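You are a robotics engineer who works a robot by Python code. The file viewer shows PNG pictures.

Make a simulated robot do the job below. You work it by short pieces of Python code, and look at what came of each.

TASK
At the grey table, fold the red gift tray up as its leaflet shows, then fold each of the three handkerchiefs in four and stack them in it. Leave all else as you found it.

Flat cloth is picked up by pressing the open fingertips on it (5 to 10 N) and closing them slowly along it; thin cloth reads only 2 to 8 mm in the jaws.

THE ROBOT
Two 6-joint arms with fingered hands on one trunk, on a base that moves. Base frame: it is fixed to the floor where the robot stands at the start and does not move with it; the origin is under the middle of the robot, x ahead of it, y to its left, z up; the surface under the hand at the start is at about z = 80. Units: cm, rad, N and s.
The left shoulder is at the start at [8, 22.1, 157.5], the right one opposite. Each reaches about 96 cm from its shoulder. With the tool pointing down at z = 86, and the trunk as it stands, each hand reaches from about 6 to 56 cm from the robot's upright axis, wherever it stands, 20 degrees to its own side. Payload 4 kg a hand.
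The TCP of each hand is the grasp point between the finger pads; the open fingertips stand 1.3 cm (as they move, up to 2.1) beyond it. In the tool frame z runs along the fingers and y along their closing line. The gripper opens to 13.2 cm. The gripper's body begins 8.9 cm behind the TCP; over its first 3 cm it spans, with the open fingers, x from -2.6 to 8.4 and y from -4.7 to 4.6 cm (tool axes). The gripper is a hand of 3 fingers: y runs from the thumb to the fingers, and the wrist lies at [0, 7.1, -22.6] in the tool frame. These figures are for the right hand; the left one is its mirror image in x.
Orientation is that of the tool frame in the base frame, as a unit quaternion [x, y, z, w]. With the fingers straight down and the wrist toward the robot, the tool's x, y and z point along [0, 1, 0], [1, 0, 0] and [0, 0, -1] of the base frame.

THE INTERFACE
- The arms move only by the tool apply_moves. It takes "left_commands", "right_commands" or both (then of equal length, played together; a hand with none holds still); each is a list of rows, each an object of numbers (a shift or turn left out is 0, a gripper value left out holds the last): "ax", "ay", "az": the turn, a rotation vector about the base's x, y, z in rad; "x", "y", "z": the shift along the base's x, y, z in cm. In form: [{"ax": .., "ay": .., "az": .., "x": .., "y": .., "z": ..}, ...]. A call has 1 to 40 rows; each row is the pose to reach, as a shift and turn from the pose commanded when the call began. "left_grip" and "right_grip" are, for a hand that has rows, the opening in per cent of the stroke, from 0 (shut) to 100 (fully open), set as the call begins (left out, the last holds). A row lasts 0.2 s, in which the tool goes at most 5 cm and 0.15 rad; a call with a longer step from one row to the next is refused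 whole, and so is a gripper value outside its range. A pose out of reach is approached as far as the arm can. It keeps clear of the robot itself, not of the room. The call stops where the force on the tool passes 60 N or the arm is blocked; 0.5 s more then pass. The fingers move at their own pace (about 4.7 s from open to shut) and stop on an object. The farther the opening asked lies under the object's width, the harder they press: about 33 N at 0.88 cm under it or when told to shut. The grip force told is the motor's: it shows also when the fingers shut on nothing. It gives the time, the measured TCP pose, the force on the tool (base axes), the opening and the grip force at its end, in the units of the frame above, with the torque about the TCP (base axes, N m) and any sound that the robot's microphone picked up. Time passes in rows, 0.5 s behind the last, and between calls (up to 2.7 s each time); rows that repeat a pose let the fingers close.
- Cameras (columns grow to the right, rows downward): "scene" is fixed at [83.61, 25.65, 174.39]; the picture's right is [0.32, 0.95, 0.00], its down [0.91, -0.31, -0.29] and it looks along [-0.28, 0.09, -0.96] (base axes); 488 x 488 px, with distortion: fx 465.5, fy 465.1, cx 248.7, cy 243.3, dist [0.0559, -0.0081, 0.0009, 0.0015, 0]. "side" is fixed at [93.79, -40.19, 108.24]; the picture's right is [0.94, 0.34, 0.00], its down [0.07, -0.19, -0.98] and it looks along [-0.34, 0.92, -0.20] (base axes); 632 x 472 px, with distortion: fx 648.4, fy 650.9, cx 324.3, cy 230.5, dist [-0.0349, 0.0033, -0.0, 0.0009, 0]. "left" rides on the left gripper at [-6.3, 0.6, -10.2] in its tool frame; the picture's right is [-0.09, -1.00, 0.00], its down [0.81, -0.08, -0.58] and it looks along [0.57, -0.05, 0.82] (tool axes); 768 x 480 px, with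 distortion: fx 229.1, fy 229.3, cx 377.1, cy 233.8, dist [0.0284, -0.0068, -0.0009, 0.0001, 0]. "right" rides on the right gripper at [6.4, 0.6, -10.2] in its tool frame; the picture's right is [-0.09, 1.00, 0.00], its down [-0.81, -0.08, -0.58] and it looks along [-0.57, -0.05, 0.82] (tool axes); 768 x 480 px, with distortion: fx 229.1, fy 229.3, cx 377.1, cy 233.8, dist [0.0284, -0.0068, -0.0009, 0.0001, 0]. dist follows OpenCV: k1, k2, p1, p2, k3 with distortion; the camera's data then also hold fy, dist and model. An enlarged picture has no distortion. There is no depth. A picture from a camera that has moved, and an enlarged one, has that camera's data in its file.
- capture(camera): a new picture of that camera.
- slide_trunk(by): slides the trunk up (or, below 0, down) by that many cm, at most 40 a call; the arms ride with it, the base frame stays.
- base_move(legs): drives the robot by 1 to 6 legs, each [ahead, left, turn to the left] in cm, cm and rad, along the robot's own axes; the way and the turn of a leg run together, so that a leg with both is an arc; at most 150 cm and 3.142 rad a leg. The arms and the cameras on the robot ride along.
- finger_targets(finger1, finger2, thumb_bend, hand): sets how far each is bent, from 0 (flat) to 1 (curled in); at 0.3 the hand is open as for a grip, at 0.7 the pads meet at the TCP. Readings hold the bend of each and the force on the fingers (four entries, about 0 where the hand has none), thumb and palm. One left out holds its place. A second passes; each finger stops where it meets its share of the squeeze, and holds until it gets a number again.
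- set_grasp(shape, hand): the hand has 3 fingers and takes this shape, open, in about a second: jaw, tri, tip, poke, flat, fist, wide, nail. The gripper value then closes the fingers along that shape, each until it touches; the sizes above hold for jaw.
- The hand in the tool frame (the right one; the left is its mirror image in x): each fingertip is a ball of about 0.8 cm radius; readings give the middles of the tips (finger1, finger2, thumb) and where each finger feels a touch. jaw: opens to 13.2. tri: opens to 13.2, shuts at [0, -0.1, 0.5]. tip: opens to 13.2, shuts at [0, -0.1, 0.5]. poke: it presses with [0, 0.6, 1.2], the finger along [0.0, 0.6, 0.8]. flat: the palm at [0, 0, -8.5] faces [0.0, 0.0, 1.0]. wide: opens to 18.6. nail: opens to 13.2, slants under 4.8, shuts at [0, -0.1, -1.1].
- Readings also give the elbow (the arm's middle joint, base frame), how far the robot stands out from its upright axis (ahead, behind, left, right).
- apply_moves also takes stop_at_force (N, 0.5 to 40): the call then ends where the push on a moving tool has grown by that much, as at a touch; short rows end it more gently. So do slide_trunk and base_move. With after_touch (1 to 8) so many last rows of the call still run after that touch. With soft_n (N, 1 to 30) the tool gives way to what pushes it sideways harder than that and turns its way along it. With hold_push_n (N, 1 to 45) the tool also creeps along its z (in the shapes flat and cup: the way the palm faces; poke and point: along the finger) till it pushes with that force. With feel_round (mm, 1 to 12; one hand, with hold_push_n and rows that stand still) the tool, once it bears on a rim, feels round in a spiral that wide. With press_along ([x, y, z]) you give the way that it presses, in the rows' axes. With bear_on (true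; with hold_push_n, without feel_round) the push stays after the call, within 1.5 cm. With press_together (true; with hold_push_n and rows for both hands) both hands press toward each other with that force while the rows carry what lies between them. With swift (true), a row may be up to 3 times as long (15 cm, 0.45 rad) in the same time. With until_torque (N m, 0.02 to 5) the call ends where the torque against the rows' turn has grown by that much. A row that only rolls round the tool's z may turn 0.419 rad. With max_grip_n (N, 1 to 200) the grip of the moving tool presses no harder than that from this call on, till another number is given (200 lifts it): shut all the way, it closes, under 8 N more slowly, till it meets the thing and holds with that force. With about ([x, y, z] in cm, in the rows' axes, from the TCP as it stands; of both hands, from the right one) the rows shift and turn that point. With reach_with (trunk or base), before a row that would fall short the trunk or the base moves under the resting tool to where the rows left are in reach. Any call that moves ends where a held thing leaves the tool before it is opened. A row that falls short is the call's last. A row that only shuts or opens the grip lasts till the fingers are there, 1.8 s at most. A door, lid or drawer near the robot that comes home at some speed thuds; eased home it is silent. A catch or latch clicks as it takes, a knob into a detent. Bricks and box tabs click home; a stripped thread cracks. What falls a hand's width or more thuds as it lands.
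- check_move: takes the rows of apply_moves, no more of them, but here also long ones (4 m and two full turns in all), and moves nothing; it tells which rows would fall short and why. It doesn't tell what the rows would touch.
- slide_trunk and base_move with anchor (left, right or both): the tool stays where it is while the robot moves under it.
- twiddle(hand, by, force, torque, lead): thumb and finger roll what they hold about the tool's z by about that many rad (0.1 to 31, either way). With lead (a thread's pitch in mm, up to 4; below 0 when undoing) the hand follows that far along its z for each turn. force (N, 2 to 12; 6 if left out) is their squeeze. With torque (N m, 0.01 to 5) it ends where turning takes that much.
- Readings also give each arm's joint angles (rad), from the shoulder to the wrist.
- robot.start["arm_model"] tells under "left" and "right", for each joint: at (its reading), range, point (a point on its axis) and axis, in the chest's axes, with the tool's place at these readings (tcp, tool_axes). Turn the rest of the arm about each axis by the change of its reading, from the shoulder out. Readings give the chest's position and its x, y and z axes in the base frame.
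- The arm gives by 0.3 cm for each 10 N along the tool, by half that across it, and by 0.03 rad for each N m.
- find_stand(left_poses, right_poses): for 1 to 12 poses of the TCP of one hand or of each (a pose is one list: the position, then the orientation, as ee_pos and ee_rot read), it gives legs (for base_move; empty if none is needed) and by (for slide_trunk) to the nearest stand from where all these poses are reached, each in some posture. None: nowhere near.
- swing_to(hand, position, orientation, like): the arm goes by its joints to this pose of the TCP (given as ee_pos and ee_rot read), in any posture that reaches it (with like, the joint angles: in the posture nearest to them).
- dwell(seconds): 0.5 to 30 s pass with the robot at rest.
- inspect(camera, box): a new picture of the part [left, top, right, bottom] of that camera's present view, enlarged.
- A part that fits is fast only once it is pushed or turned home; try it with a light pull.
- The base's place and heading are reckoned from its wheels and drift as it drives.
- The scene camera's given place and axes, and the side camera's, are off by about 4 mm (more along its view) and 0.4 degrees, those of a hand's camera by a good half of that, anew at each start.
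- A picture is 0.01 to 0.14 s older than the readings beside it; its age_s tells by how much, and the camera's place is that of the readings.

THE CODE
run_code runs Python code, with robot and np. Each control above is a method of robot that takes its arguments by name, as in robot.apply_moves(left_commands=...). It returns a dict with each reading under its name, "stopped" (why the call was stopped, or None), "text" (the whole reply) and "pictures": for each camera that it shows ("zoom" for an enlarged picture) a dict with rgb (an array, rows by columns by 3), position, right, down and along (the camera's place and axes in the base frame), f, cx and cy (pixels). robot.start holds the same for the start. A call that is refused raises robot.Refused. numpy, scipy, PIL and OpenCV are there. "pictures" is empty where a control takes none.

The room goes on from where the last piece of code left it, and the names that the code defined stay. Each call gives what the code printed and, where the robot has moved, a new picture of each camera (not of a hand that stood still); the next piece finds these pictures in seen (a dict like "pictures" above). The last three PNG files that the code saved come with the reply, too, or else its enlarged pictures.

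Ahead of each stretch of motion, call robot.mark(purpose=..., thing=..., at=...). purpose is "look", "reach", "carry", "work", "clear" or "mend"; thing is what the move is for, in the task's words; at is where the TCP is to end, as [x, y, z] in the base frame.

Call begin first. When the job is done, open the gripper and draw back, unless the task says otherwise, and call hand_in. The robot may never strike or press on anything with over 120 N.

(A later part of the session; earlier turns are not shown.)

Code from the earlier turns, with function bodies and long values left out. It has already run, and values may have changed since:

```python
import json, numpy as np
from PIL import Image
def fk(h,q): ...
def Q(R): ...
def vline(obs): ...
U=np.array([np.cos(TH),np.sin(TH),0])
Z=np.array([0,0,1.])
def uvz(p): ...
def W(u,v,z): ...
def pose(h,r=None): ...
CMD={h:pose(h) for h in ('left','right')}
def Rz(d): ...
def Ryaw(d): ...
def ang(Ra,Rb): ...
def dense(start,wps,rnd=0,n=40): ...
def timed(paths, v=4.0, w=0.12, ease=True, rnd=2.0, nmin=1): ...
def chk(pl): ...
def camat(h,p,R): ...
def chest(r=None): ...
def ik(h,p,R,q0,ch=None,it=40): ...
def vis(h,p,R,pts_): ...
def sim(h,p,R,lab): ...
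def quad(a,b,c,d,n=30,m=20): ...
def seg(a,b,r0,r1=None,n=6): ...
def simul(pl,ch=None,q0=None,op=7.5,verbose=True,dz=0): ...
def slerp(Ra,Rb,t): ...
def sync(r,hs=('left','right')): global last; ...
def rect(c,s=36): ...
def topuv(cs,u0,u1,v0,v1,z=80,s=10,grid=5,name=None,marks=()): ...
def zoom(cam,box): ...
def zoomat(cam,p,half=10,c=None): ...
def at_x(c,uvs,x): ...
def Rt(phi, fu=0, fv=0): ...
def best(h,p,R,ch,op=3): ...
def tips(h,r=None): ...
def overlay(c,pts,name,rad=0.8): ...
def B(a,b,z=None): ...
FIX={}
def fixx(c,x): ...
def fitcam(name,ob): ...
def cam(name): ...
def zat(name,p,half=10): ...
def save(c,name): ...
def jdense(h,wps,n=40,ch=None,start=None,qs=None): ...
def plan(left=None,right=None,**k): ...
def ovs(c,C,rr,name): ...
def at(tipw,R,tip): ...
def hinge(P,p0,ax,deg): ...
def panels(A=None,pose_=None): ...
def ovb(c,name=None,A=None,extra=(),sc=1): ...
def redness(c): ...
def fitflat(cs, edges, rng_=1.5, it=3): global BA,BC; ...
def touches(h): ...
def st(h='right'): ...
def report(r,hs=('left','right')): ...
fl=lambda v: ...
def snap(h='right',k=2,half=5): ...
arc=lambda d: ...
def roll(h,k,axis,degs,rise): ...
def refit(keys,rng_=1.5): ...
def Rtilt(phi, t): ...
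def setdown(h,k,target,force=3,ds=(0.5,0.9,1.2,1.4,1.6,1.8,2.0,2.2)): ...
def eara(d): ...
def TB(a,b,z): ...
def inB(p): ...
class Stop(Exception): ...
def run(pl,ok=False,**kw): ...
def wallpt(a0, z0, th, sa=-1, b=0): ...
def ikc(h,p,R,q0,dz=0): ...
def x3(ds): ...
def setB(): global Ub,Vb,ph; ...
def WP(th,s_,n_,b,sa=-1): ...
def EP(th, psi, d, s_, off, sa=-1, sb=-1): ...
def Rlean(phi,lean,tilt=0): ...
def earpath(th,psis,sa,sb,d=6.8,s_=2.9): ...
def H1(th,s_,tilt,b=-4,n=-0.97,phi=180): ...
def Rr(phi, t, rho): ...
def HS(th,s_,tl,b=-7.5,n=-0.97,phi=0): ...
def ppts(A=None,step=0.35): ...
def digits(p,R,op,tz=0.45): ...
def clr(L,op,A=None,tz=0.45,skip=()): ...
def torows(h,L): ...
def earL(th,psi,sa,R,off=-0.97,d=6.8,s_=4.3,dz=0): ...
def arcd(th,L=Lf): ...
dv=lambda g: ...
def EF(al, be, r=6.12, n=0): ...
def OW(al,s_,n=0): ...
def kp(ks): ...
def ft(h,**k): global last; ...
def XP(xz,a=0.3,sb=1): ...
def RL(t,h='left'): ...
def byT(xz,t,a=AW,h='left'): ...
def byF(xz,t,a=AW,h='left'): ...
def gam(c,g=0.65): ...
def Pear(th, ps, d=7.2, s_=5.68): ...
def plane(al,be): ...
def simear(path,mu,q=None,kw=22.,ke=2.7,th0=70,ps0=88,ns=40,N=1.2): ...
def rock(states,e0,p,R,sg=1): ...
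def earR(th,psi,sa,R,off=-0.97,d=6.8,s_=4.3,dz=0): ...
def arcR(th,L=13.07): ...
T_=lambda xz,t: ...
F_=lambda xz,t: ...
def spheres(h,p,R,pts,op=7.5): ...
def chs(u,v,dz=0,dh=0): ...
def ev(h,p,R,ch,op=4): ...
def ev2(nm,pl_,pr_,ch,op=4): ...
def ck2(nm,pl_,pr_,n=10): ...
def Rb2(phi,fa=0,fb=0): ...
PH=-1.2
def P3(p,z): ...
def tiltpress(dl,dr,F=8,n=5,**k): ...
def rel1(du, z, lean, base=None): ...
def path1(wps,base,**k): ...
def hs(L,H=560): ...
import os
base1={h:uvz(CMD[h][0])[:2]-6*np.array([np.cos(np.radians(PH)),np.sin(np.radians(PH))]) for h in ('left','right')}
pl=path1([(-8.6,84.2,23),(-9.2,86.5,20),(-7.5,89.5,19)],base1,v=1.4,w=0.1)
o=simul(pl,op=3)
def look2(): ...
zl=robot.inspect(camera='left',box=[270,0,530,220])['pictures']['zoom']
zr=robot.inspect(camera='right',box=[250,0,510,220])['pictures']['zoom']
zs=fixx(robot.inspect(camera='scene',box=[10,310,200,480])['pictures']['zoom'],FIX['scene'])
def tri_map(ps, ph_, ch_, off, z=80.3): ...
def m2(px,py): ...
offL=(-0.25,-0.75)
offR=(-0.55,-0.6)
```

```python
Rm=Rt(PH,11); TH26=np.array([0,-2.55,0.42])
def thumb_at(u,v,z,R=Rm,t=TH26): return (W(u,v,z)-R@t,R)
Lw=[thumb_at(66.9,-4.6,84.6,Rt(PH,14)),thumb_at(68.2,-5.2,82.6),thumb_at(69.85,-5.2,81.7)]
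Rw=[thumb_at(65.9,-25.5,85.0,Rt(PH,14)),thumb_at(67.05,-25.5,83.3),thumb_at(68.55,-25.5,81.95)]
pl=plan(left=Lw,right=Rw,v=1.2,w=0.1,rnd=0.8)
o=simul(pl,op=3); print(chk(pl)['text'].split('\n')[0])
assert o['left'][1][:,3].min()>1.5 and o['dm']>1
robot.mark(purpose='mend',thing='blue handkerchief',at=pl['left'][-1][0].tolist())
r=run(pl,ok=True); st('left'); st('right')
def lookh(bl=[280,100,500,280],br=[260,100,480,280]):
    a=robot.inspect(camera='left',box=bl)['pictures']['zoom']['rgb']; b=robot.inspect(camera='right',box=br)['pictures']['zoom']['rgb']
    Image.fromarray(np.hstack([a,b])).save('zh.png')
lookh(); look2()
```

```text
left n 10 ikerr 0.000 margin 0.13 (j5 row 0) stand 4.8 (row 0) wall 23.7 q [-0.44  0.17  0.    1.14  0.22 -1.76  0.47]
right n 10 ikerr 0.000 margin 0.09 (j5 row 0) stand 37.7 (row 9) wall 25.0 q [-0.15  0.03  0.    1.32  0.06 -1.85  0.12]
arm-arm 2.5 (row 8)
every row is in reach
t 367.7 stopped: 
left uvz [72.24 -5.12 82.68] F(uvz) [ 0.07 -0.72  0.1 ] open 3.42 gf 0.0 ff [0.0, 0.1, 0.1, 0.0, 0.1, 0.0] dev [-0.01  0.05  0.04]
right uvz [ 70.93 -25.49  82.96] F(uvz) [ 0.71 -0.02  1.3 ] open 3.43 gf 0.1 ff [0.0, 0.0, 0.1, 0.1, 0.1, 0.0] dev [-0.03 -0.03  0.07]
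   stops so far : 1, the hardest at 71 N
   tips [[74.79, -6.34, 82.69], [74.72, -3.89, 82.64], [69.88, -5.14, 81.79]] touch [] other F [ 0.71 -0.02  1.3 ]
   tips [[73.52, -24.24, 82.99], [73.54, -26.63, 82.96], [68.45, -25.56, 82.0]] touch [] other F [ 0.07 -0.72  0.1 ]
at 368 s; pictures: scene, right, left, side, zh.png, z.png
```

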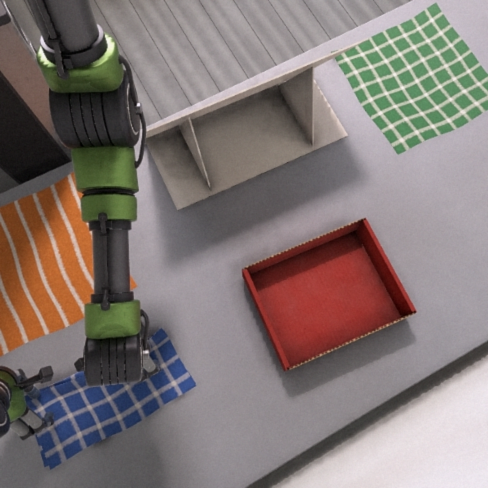

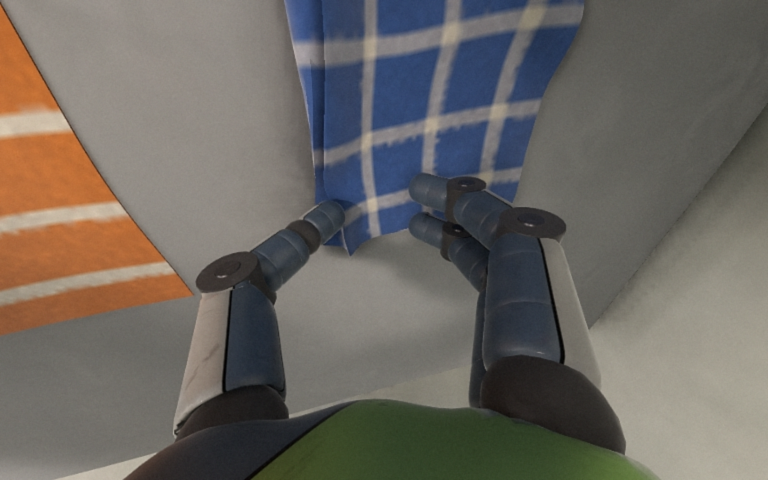

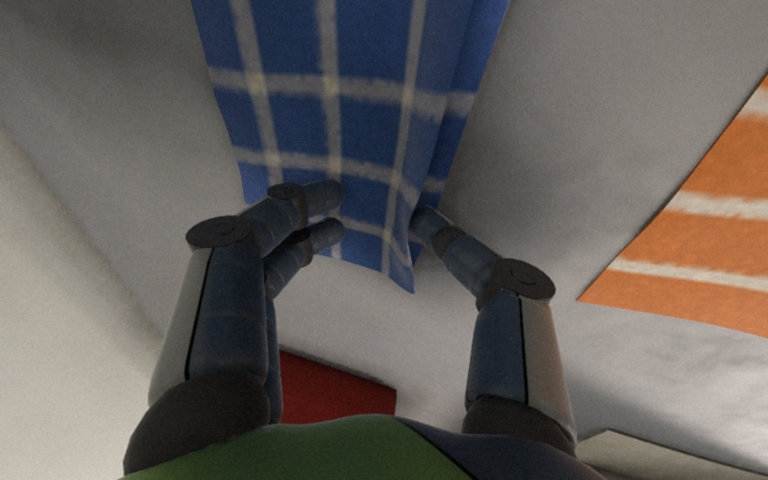

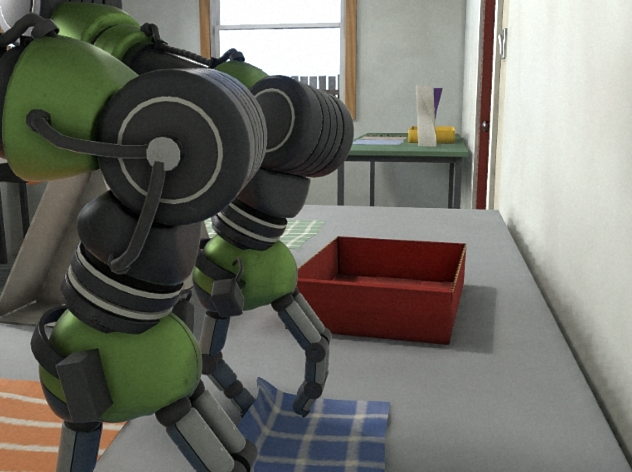

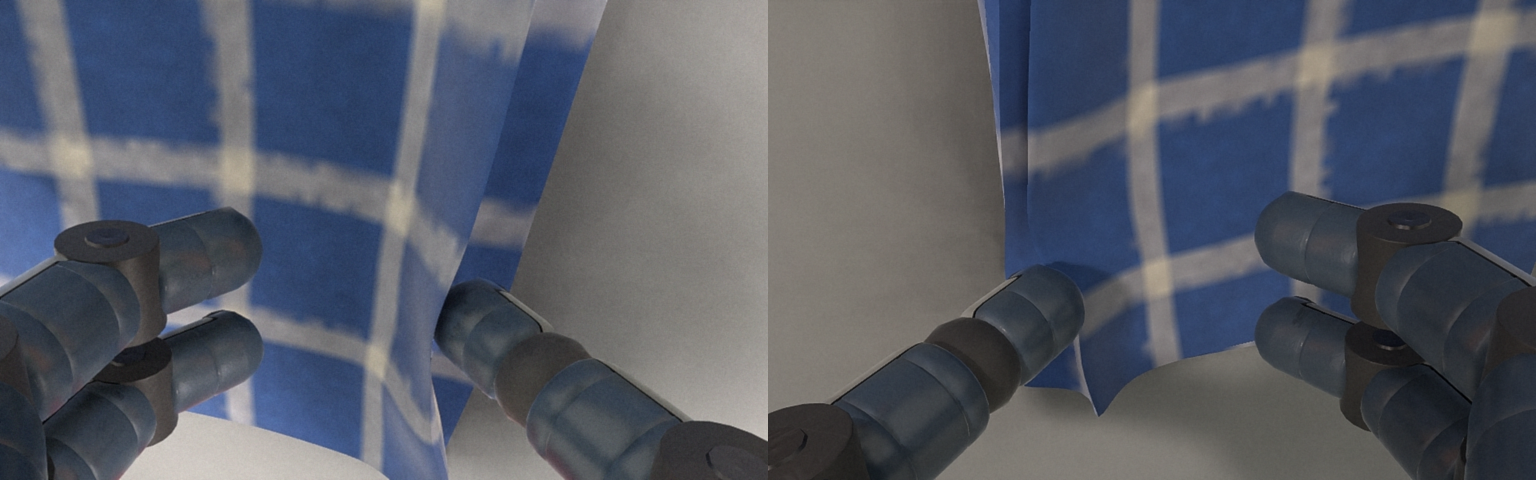

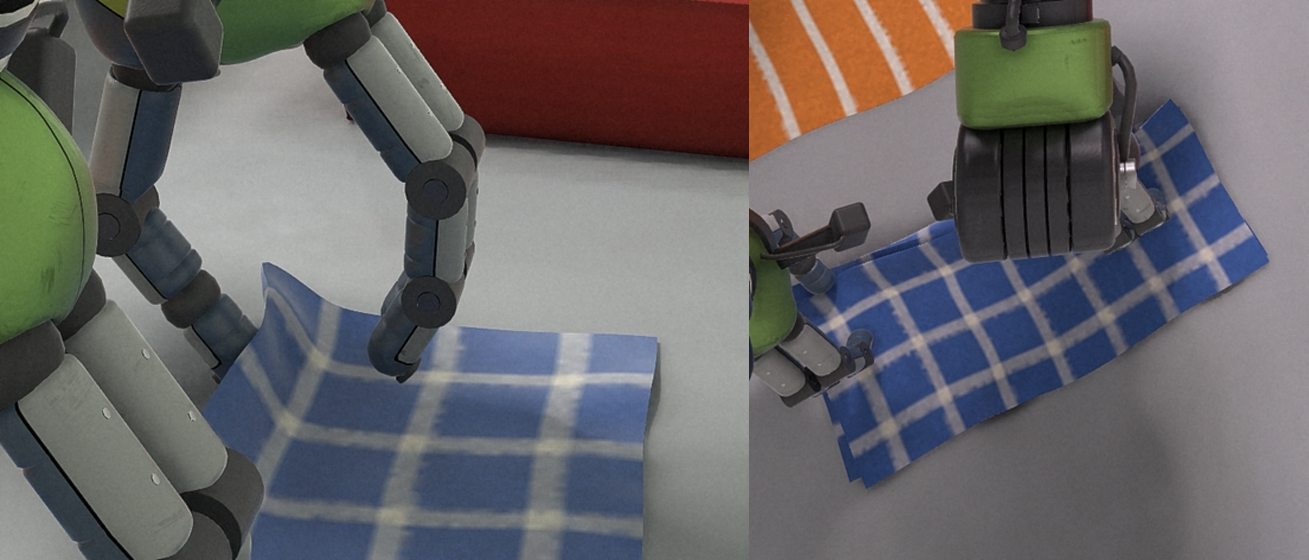

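```python
TH0=np.array([0,-0.7,0.45])
pL=thumb_at(70.25,-5.2,81.8,t=TH0)
robot.mark(purpose='mend',thing='blue handkerchief',at=pL[0].tolist())
p0=CMD['left'][0]
Ls=[(p0+(pL[0]-p0)*f,Rm) for f in (0.3,0.6,0.85,1,1,1,1,1)]
pu=thumb_at(71.3,-5.2,84.3,Rt(PH,13),t=TH0)
Ls+=[(pL[0]+(pu[0]-pL[0])*f,slerp(Rm,pu[1],f)) for f in (0.15,0.45,0.8,1)]
a0=CMD['right'][0]; a1=thumb_at(66.9,-25.0,83.0)[0]; a2=thumb_at(65.9,-24.3,81.9)[0]
Rs=[(a0+(a1-a0)*f,Rm) for f in (0.2,0.6,1)]+[(a1+(a2-a1)*f,Rm) for f in (0.4,0.75,1)]+[(a2,Rm)]*6
pl={'left':Ls,'right':Rs}; o=simul(pl,op=3)
assert o['dm']>0.8
r=run(pl,ok=True,left_grip=0,max_grip_n=12); st('left'); st('right'); lookh([280,40,520,300],[240,40,480,300]); look2()
```

```text
left n 12 ikerr 0.000 margin 0.20 (j5 row 11) stand 6.6 (row 11) wall 24.1 q [-0.46  0.12  0.    1.29  0.22 -1.81  0.5 ]
right n 12 ikerr 0.000 margin 0.12 (j5 row 2) stand 37.0 (row 5) wall 25.3 q [-0.2  -0.04  0.    1.4   0.08 -1.85  0.17]
arm-arm 1.8 (row 5)
t 370.7 stopped: 
left uvz [71.81 -5.13 84.93] F(uvz) [-0.23 -1.28 -0.6 ] open 0.0 gf 11.8 ff [0.1, 0.0, 0.0, 0.0, 0.0, 0.0] dev [-0.06  0.06  0.02]
right uvz [ 68.28 -24.32  82.9 ] F(uvz) [ 1.48 -0.26  0.8 ] open 3.43 gf 0.0 ff [0.0, 0.0, 0.1, 0.1, 0.0, 0.0] dev [-0.02 -0.06  0.06]
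   stops so far : 1, the hardest at 71 N
   tips [[72.7, -6.36, 84.54], [72.55, -3.89, 84.43], [71.43, -5.14, 84.35]] touch [] other F [ 1.48 -0.26  0.8 ]
   tips [[70.87, -23.07, 82.93], [70.89, -25.46, 82.9], [65.8, -24.39, 81.94]] touch [] other F [-0.23 -1.28 -0.6 ]
at 371 s; pictures: scene, right, left, side, zh.png, z.png
```

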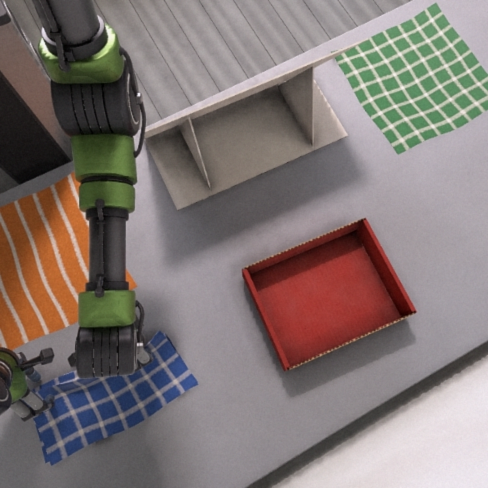

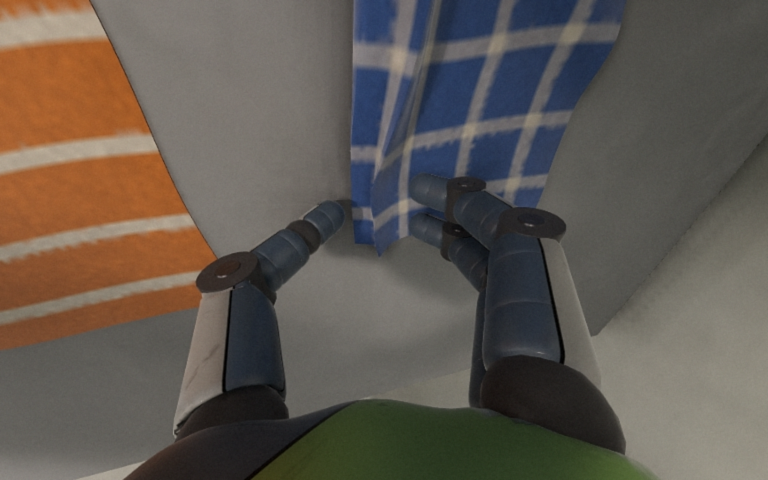

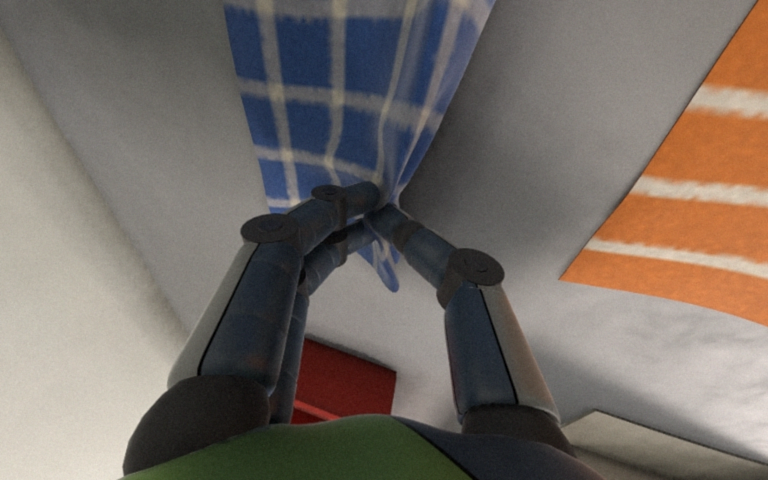

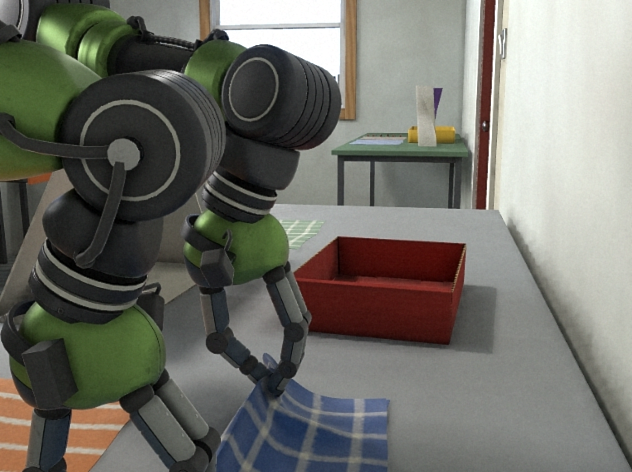

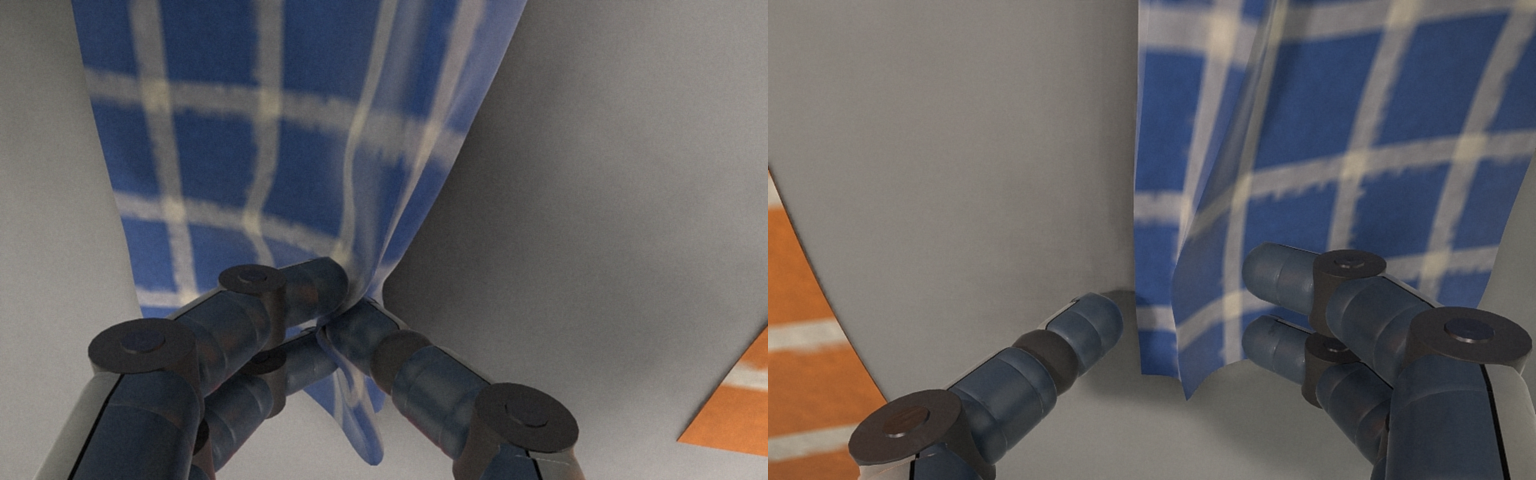

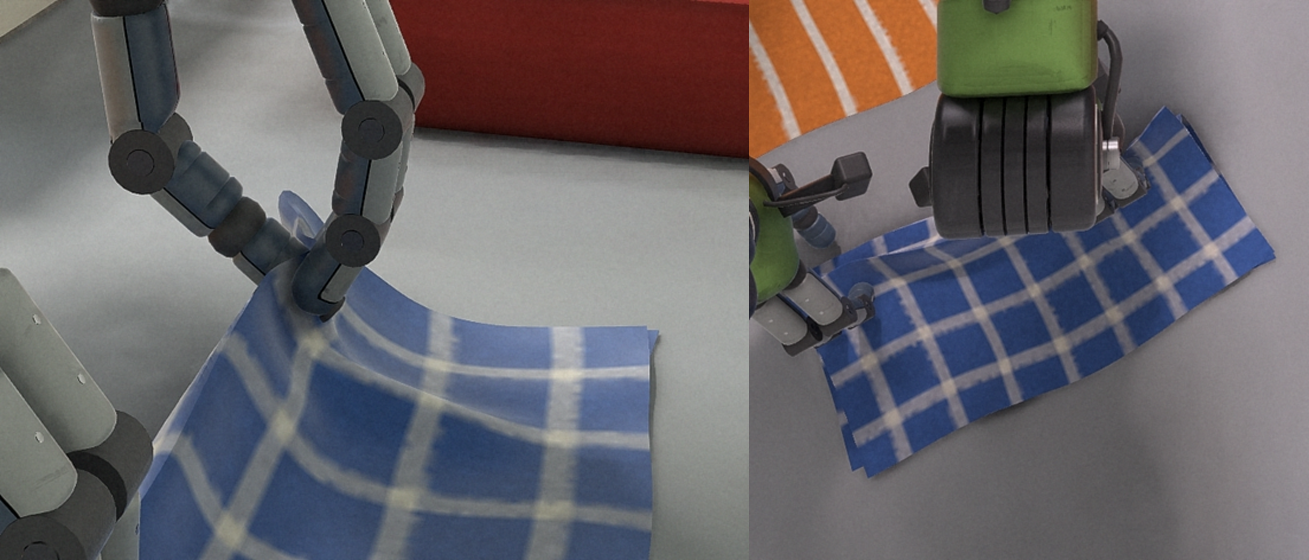

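```python
zr=robot.inspect(camera='right',box=[300,20,520,280])['pictures']['zoom']
zs=fixx(robot.inspect(camera='scene',box=[10,350,130,480])['pictures']['zoom'],FIX['scene'])
A=topuv(zs,64,78,-32,-12,z=80.3,s=40,grid=2,name='t1.png')
B1=topuv(zr,64,78,-32,-12,z=80.3,s=40,grid=2,name='t2.png')
print(uvz(zr['position']))
Image.fromarray(np.hstack([np.array(Image.open('t1.png')),np.array(Image.open('t2.png'))])).save('t3.png'); os.remove('t1.png'); os.remove('t2.png')
```

```text
[ 66.66 -17.88  92.92]
at 371 s; pictures: t3.png
```

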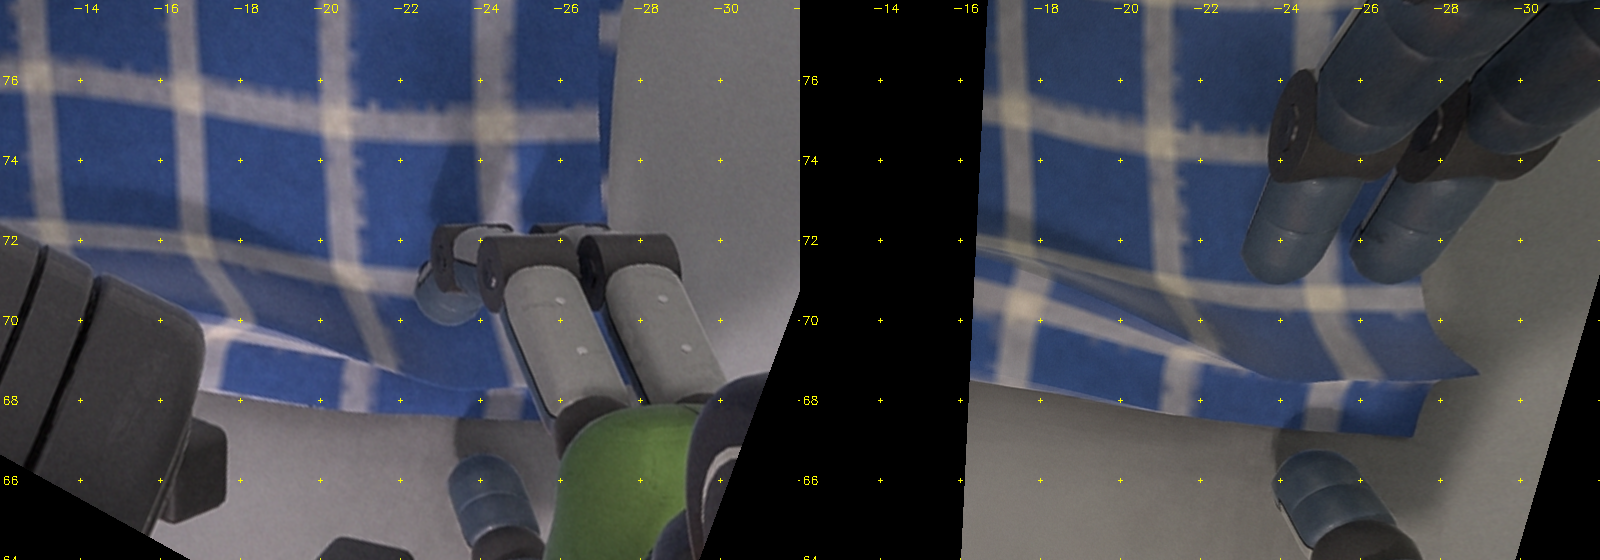

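```python
a0=CMD['right'][0]; pR=thumb_at(68.9,-24.3,81.7,t=TH0)
robot.mark(purpose='mend',thing='blue handkerchief',at=pR[0].tolist())
d=pR[0]-a0; dz=d[2]; dxy=d-dz*Z
Rs=[(a0+dxy*f+dz*g*Z,Rm) for f,g in ((0.15,0.45),(0.45,0.75),(0.8,0.9),(1,1),(1,1),(1,1),(1,1),(1,1))]
pu=thumb_at(71.6,-24.3,85.6,Rt(PH,16),t=TH0)
fs=(0.08,0.28,0.52,0.75,0.93,1)
Rs+=[(pR[0]+(pu[0]-pR[0])*f,slerp(Rm,pu[1],f)) for f in fs]
l0=CMD['left']; l1=thumb_at(72.6,-5.2,85.7,Rt(PH,16),t=TH0)
Ls=[l0]*8+[(l0[0]+(l1[0]-l0[0])*f,slerp(l0[1],l1[1],f)) for f in fs]
pl={'left':Ls,'right':Rs}; o=simul(pl,op=3)
assert o['dm']>0.8
r=run(pl,ok=True,right_grip=0); st('left'); st('right'); lookh([280,20,520,320],[240,20,480,320]); look2()
```

```text
left n 14 ikerr 0.000 margin 0.20 (j5 row 9) stand 6.5 (row 13) wall 24.9 q [-0.46  0.11  0.    1.34  0.19 -1.81  0.5 ]
right n 14 ikerr 0.000 margin 0.14 (j5 row 13) stand 37.0 (row 0) wall 25.9 q [-0.19 -0.01  0.    1.48  0.06 -1.87  0.16]
arm-arm 1.2 (row 13)
t 373.9 stopped: 
left uvz [73.13 -5.08 86.35] F(uvz) [-0.34 -0.75 -0.6 ] open 0.0 gf 11.8 ff [0.2, 0.0, 0.0, 0.0, 0.0, 0.0] dev [-0.01  0.11  0.02]
right uvz [ 72.12 -24.32  86.26] F(uvz) [0.63 0.09 0.9 ] open 0.0 gf 11.7 ff [0.0, 0.0, 0.1, 0.0, 0.2, 0.1] dev [-0.02 -0.03  0.03]
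   stops so far : 1, the hardest at 71 N
   tips [[74.04, -6.31, 86.01], [73.9, -3.84, 85.89], [72.78, -5.09, 85.75]] touch [] other F [0.63 0.09 0.9 ]
   tips [[72.97, -23.12, 85.77], [72.49, -25.56, 85.82], [71.83, -24.22, 85.67]] touch [] other F [-0.34 -0.75 -0.6 ]
at 375 s; pictures: scene, right, left, side, zh.png, z.png
```

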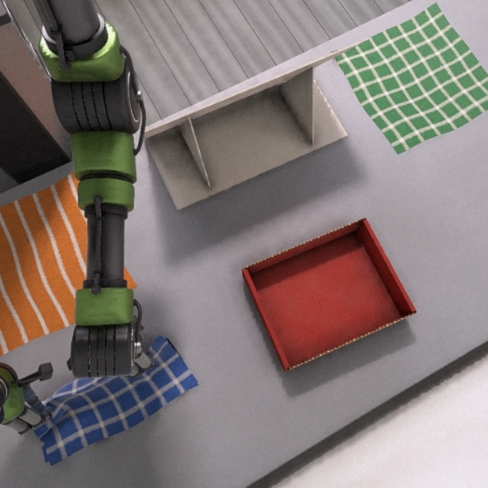

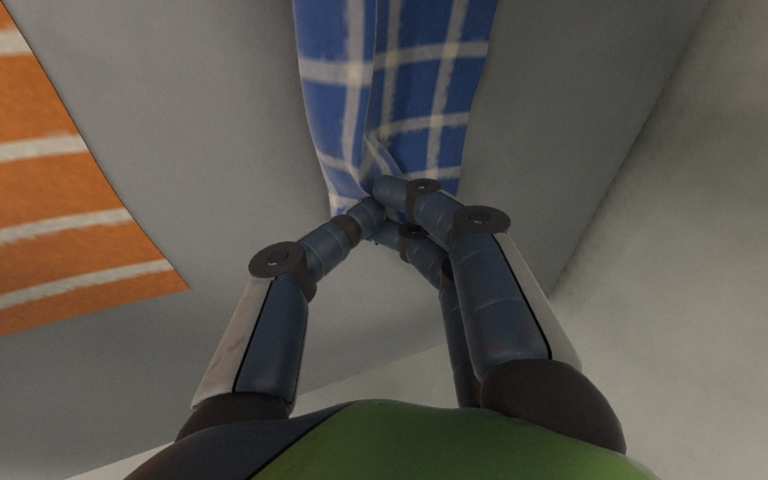

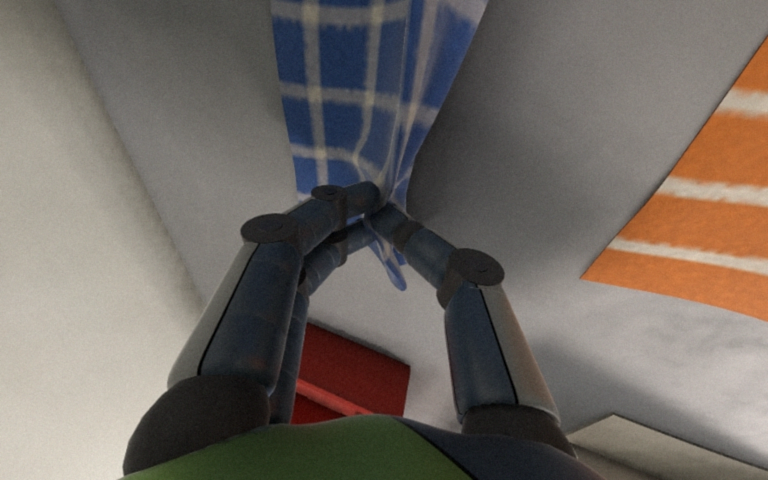

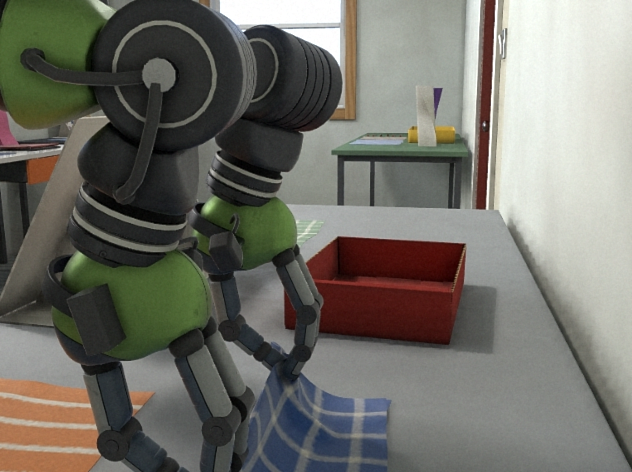

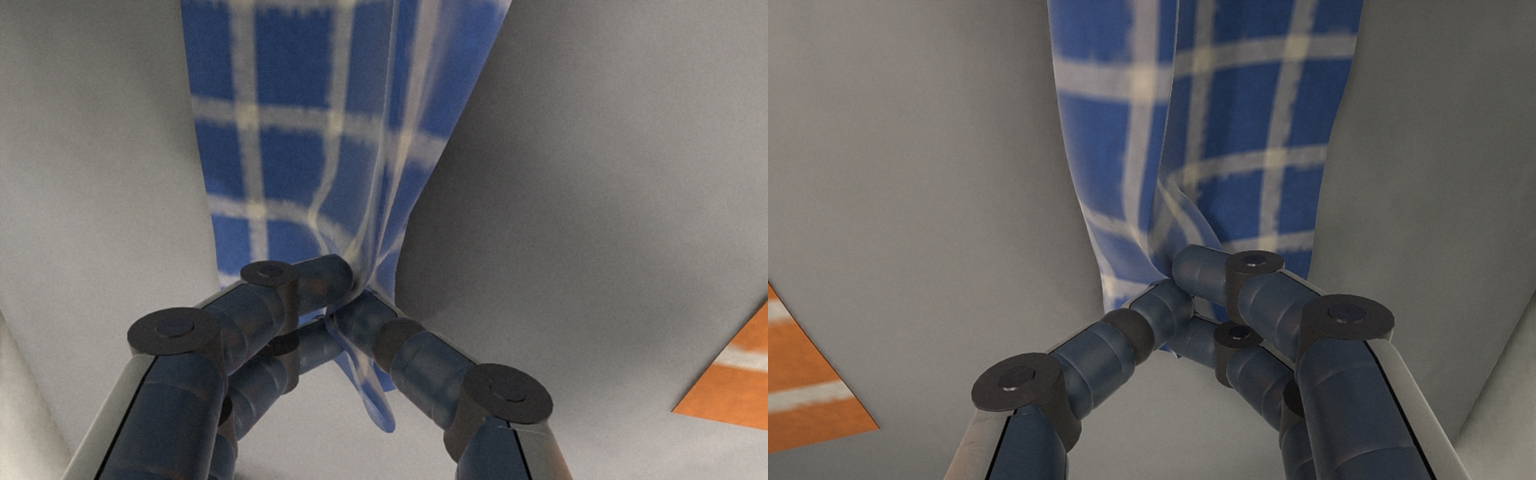

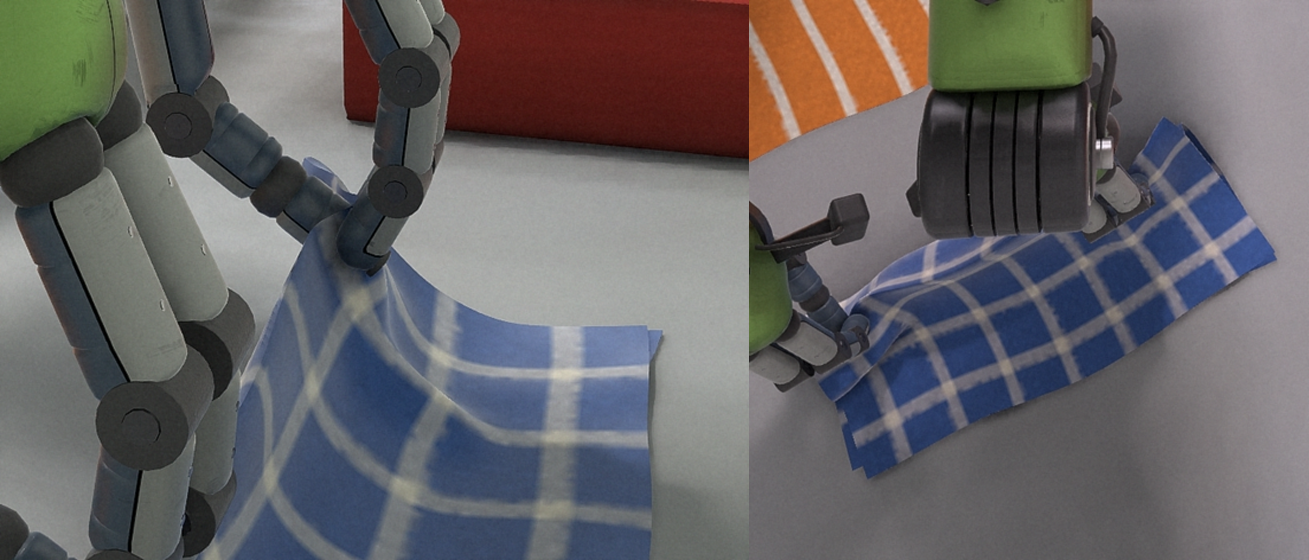

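```python
pl={h:[(CMD[h][0]-U*d+Z*z,CMD[h][1]) for d,z in ((0,0),(0.3,0),(0.9,0),(1.6,0),(2.3,0),(3.0,0.1),(3.5,0.5),(3.7,1.0))] for h in ('left','right')}
o=simul(pl,op=3)
robot.mark(purpose='clear',thing='blue handkerchief',at=pl['left'][-1][0].tolist())
r=run(pl,ok=True,left_grip=26,right_grip=26); lookh([260,0,540,300],[230,0,510,300]); look2()
```

```text
left n 8 ikerr 0.000 margin 0.16 (j5 row 7) stand 5.3 (row 7) wall 24.9 q [-0.5   0.01  0.    1.49  0.21 -1.84  0.55]
right n 8 ikerr 0.000 margin 0.11 (j5 row 7) stand 36.6 (row 7) wall 25.9 q [-0.2  -0.12  0.    1.62  0.07 -1.9   0.18]
arm-arm 1.2 (row 3)
t 377.9 stopped: 
left uvz [69.43 -5.15 87.34] F(uvz) [ 0.16 -0.84 -0.2 ] open 3.38 gf 0.1 ff [0.0, 0.0, 0.0, 0.0, 0.1, 0.0] dev [-0.    0.04  0.01]
right uvz [ 68.41 -24.33  87.2 ] F(uvz) [ 0.95 -0.37  0.9 ] open 3.51 gf 0.1 ff [0.0, 0.1, 0.0, 0.0, 0.0, 0.1] dev [-0.03 -0.04 -0.03]
   stops so far : 1, the hardest at 71 N
at 378 s; pictures: scene, right, left, side, zh.png, z.png
```

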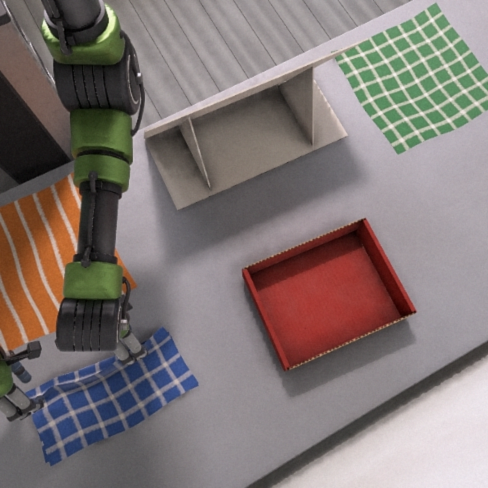

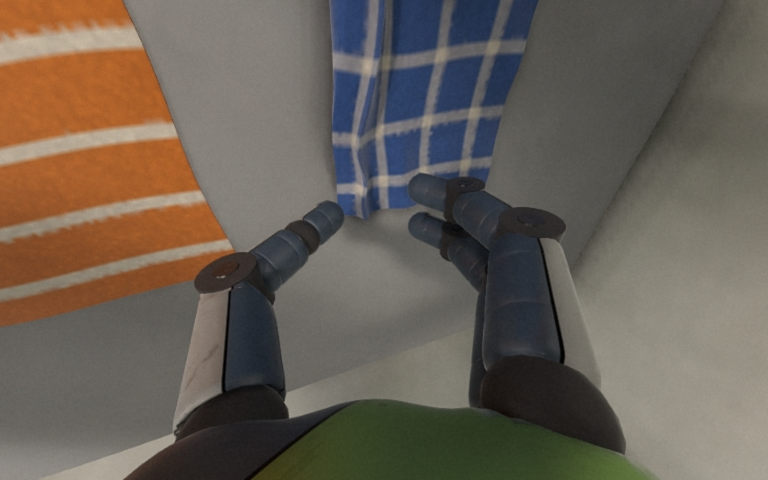

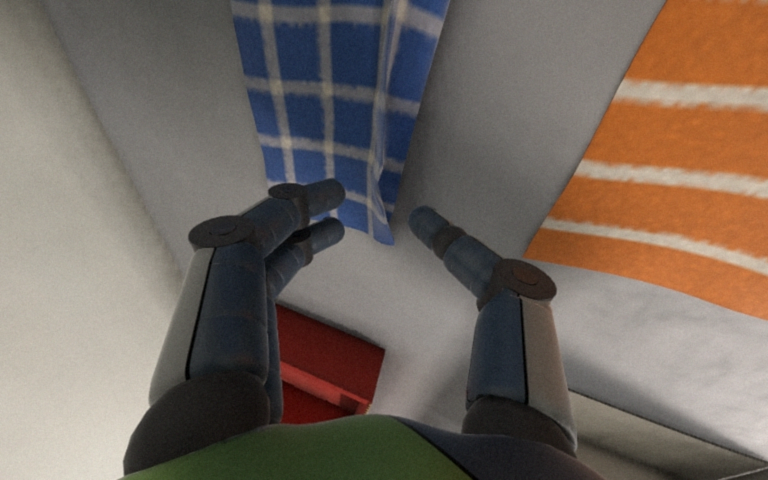

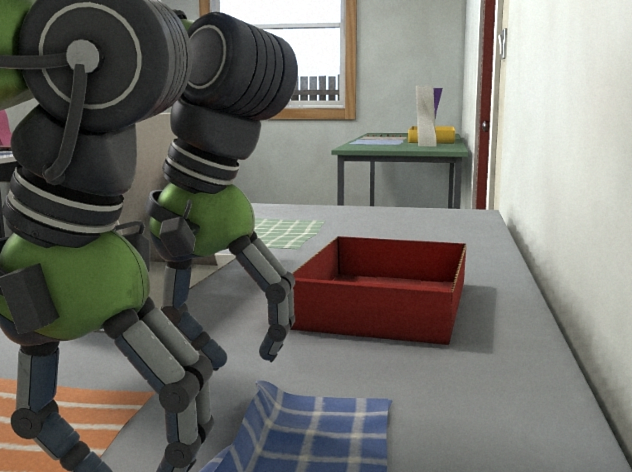

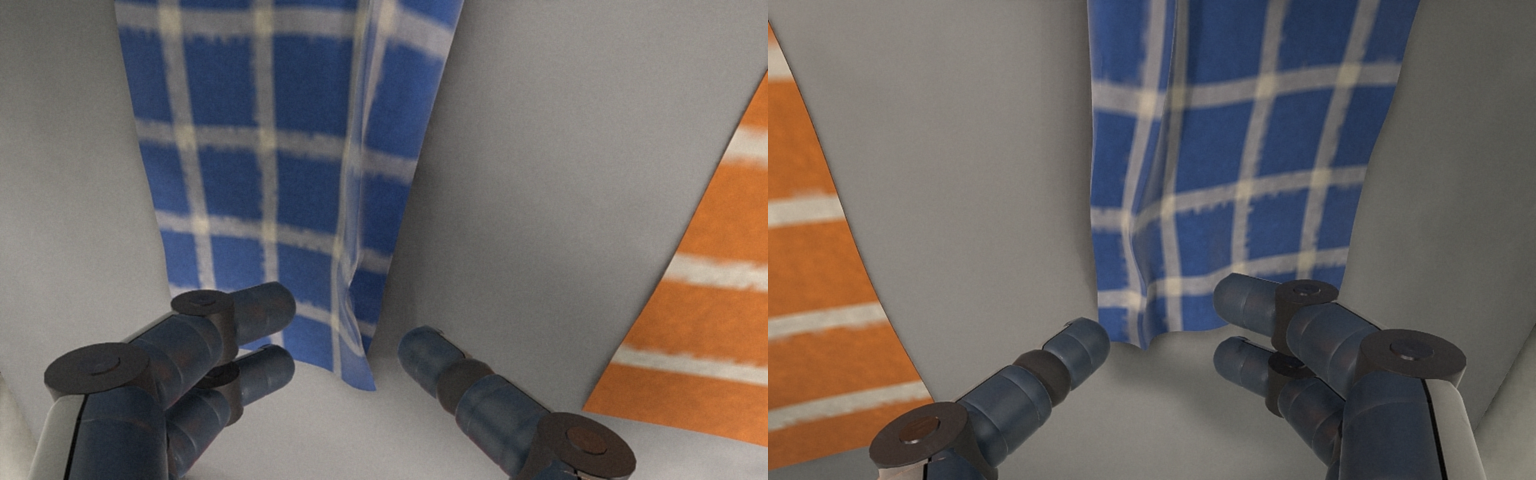

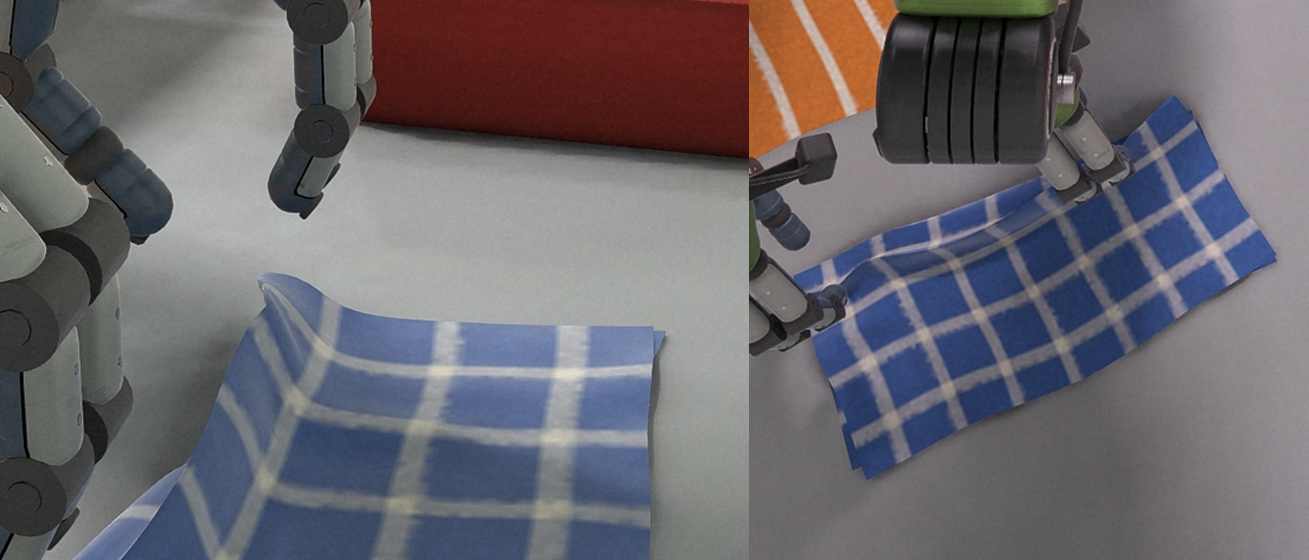

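```python
FT26=np.array([0,2.45,0.5])
def fing_at(u,v,z,R): return (W(u,v,z)-R@FT26,R)
Ra=Rt(PH,9); Rb_=Rt(PH,4)
Lw=[fing_at(73.2,-5.4,83.9,Ra),fing_at(71.2,-5.4,82.3,Rb_),fing_at(69.4,-5.4,81.4,Rb_),fing_at(69.3,-0.6,81.4,Rb_)]
Rw=[fing_at(72.2,-24.0,83.9,Ra),fing_at(70.3,-24.0,82.3,Rb_),fing_at(68.5,-24.0,81.4,Rb_),fing_at(68.2,-27.0,81.4,Rb_)]
pl=plan(left=Lw,right=Rw,v=1.1,w=0.1,rnd=0.6)
o=simul(pl,op=3); print(chk(pl)['text'].split('\n')[0])
for h in pl: print([uvz(p+R@TH26).round(1).tolist() for p,R in pl[h][-6:]])
topuv([cam('left'),cam('right')],62,88,-32,5,z=82.8,s=30,grid=2,name='t2.png');
```

```text
left n 14 ikerr 0.000 margin 0.14 (j5 row 13) stand 4.6 (row 13) wall 24.4 q [-0.37  0.06  0.    1.24  0.24 -1.87  0.4 ]
right n 14 ikerr 0.000 margin 0.07 (j5 row 6) stand 36.3 (row 8) wall 25.3 q [-0.12 -0.02  0.    1.33  0.05 -1.92  0.09]
arm-arm 0.7 (row 6)
every row is in reach
[[64.4, -5.0, 81.1], [64.4, -4.0, 81.0], [64.4, -3.0, 81.0], [64.3, -2.0, 81.0], [64.3, -1.1, 81.0], [64.3, -0.7, 81.0]]
[[63.5, -24.4, 81.1], [63.4, -25.0, 81.0], [63.4, -25.6, 81.0], [63.3, -26.2, 81.0], [63.2, -26.8, 81.0], [63.2, -27.1, 81.0]]
at 378 s; pictures: scene, side, t2.png
```

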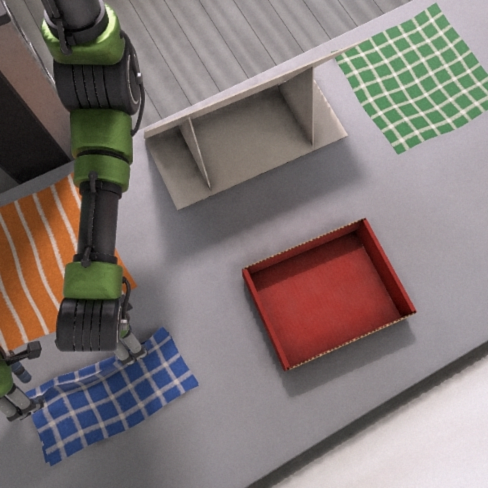

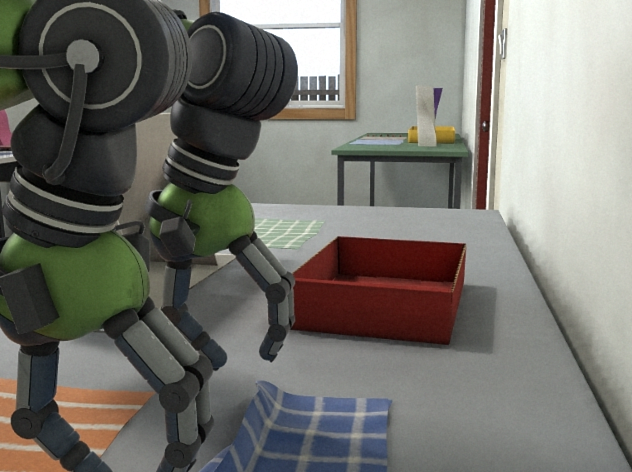

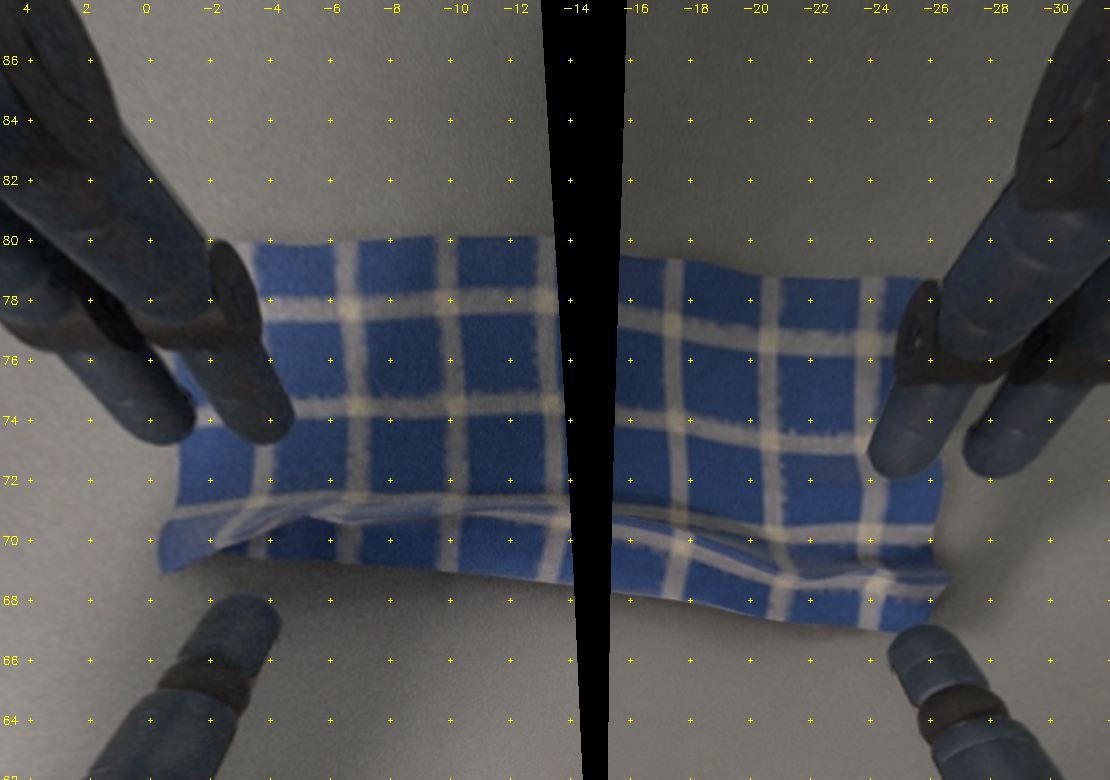

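```python
Rb_=Rt(PH,3)
Lw=[fing_at(73.4,-5.4,83.9,Ra),fing_at(71.4,-5.4,82.4,Rb_),fing_at(69.5,-5.4,81.5,Rb_),fing_at(69.4,-1.0,81.5,Rb_)]
Rw=[fing_at(71.6,-24.2,83.9,Ra),fing_at(69.5,-24.2,82.4,Rb_),fing_at(67.7,-24.2,81.5,Rb_),fing_at(67.6,-26.6,81.5,Rb_)]
pl=plan(left=Lw,right=Rw,v=1.1,w=0.1,rnd=0.6)
o=simul(pl,op=3); t=chk(pl)['text'].split('\n')[0]; print(t)
assert t.startswith('every') and o['dm']>0.5
robot.mark(purpose='work',thing='blue handkerchief',at=pl['left'][-1][0].tolist())
r=run(pl,ok=True); st('left'); st('right'); look2()
```

```text
left n 13 ikerr 0.000 margin 0.13 (j5 row 12) stand 5.0 (row 12) wall 23.9 q [-0.37  0.08  0.    1.22  0.25 -1.88  0.41]
right n 13 ikerr 0.000 margin 0.05 (j5 row 5) stand 36.2 (row 7) wall 25.7 q [-0.13 -0.03  0.    1.34  0.06 -1.94  0.1 ]
arm-arm 1.2 (row 2)
every row is in reach
t 381.1 stopped: 
left uvz [66.88 -1.01 81.88] F(uvz) [-0.15 -2.   -0.3 ] open 3.38 gf 0.0 ff [0.1, 0.0, 0.0, 0.0, 0.1, 0.0] dev [-0.04  0.02  0.05]
right uvz [ 65.11 -26.68  81.83] F(uvz) [0.84 0.16 0.9 ] open 3.52 gf 0.1 ff [0.1, 0.0, 0.1, 0.0, 0.1, 0.1] dev [-0.01 -0.04  0.  ]
   stops so far : 1, the hardest at 71 N
   tips [[69.38, -2.15, 81.56], [69.42, 0.15, 81.58], [64.35, -1.04, 81.31]] touch [] other F [0.84 0.16 0.9 ]
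   tips [[67.56, -25.42, 81.58], [67.62, -27.79, 81.51], [62.61, -26.74, 81.2]] touch [] other F [-0.15 -2.   -0.3 ]
at 381 s; pictures: scene, right, left, side, z.png
```

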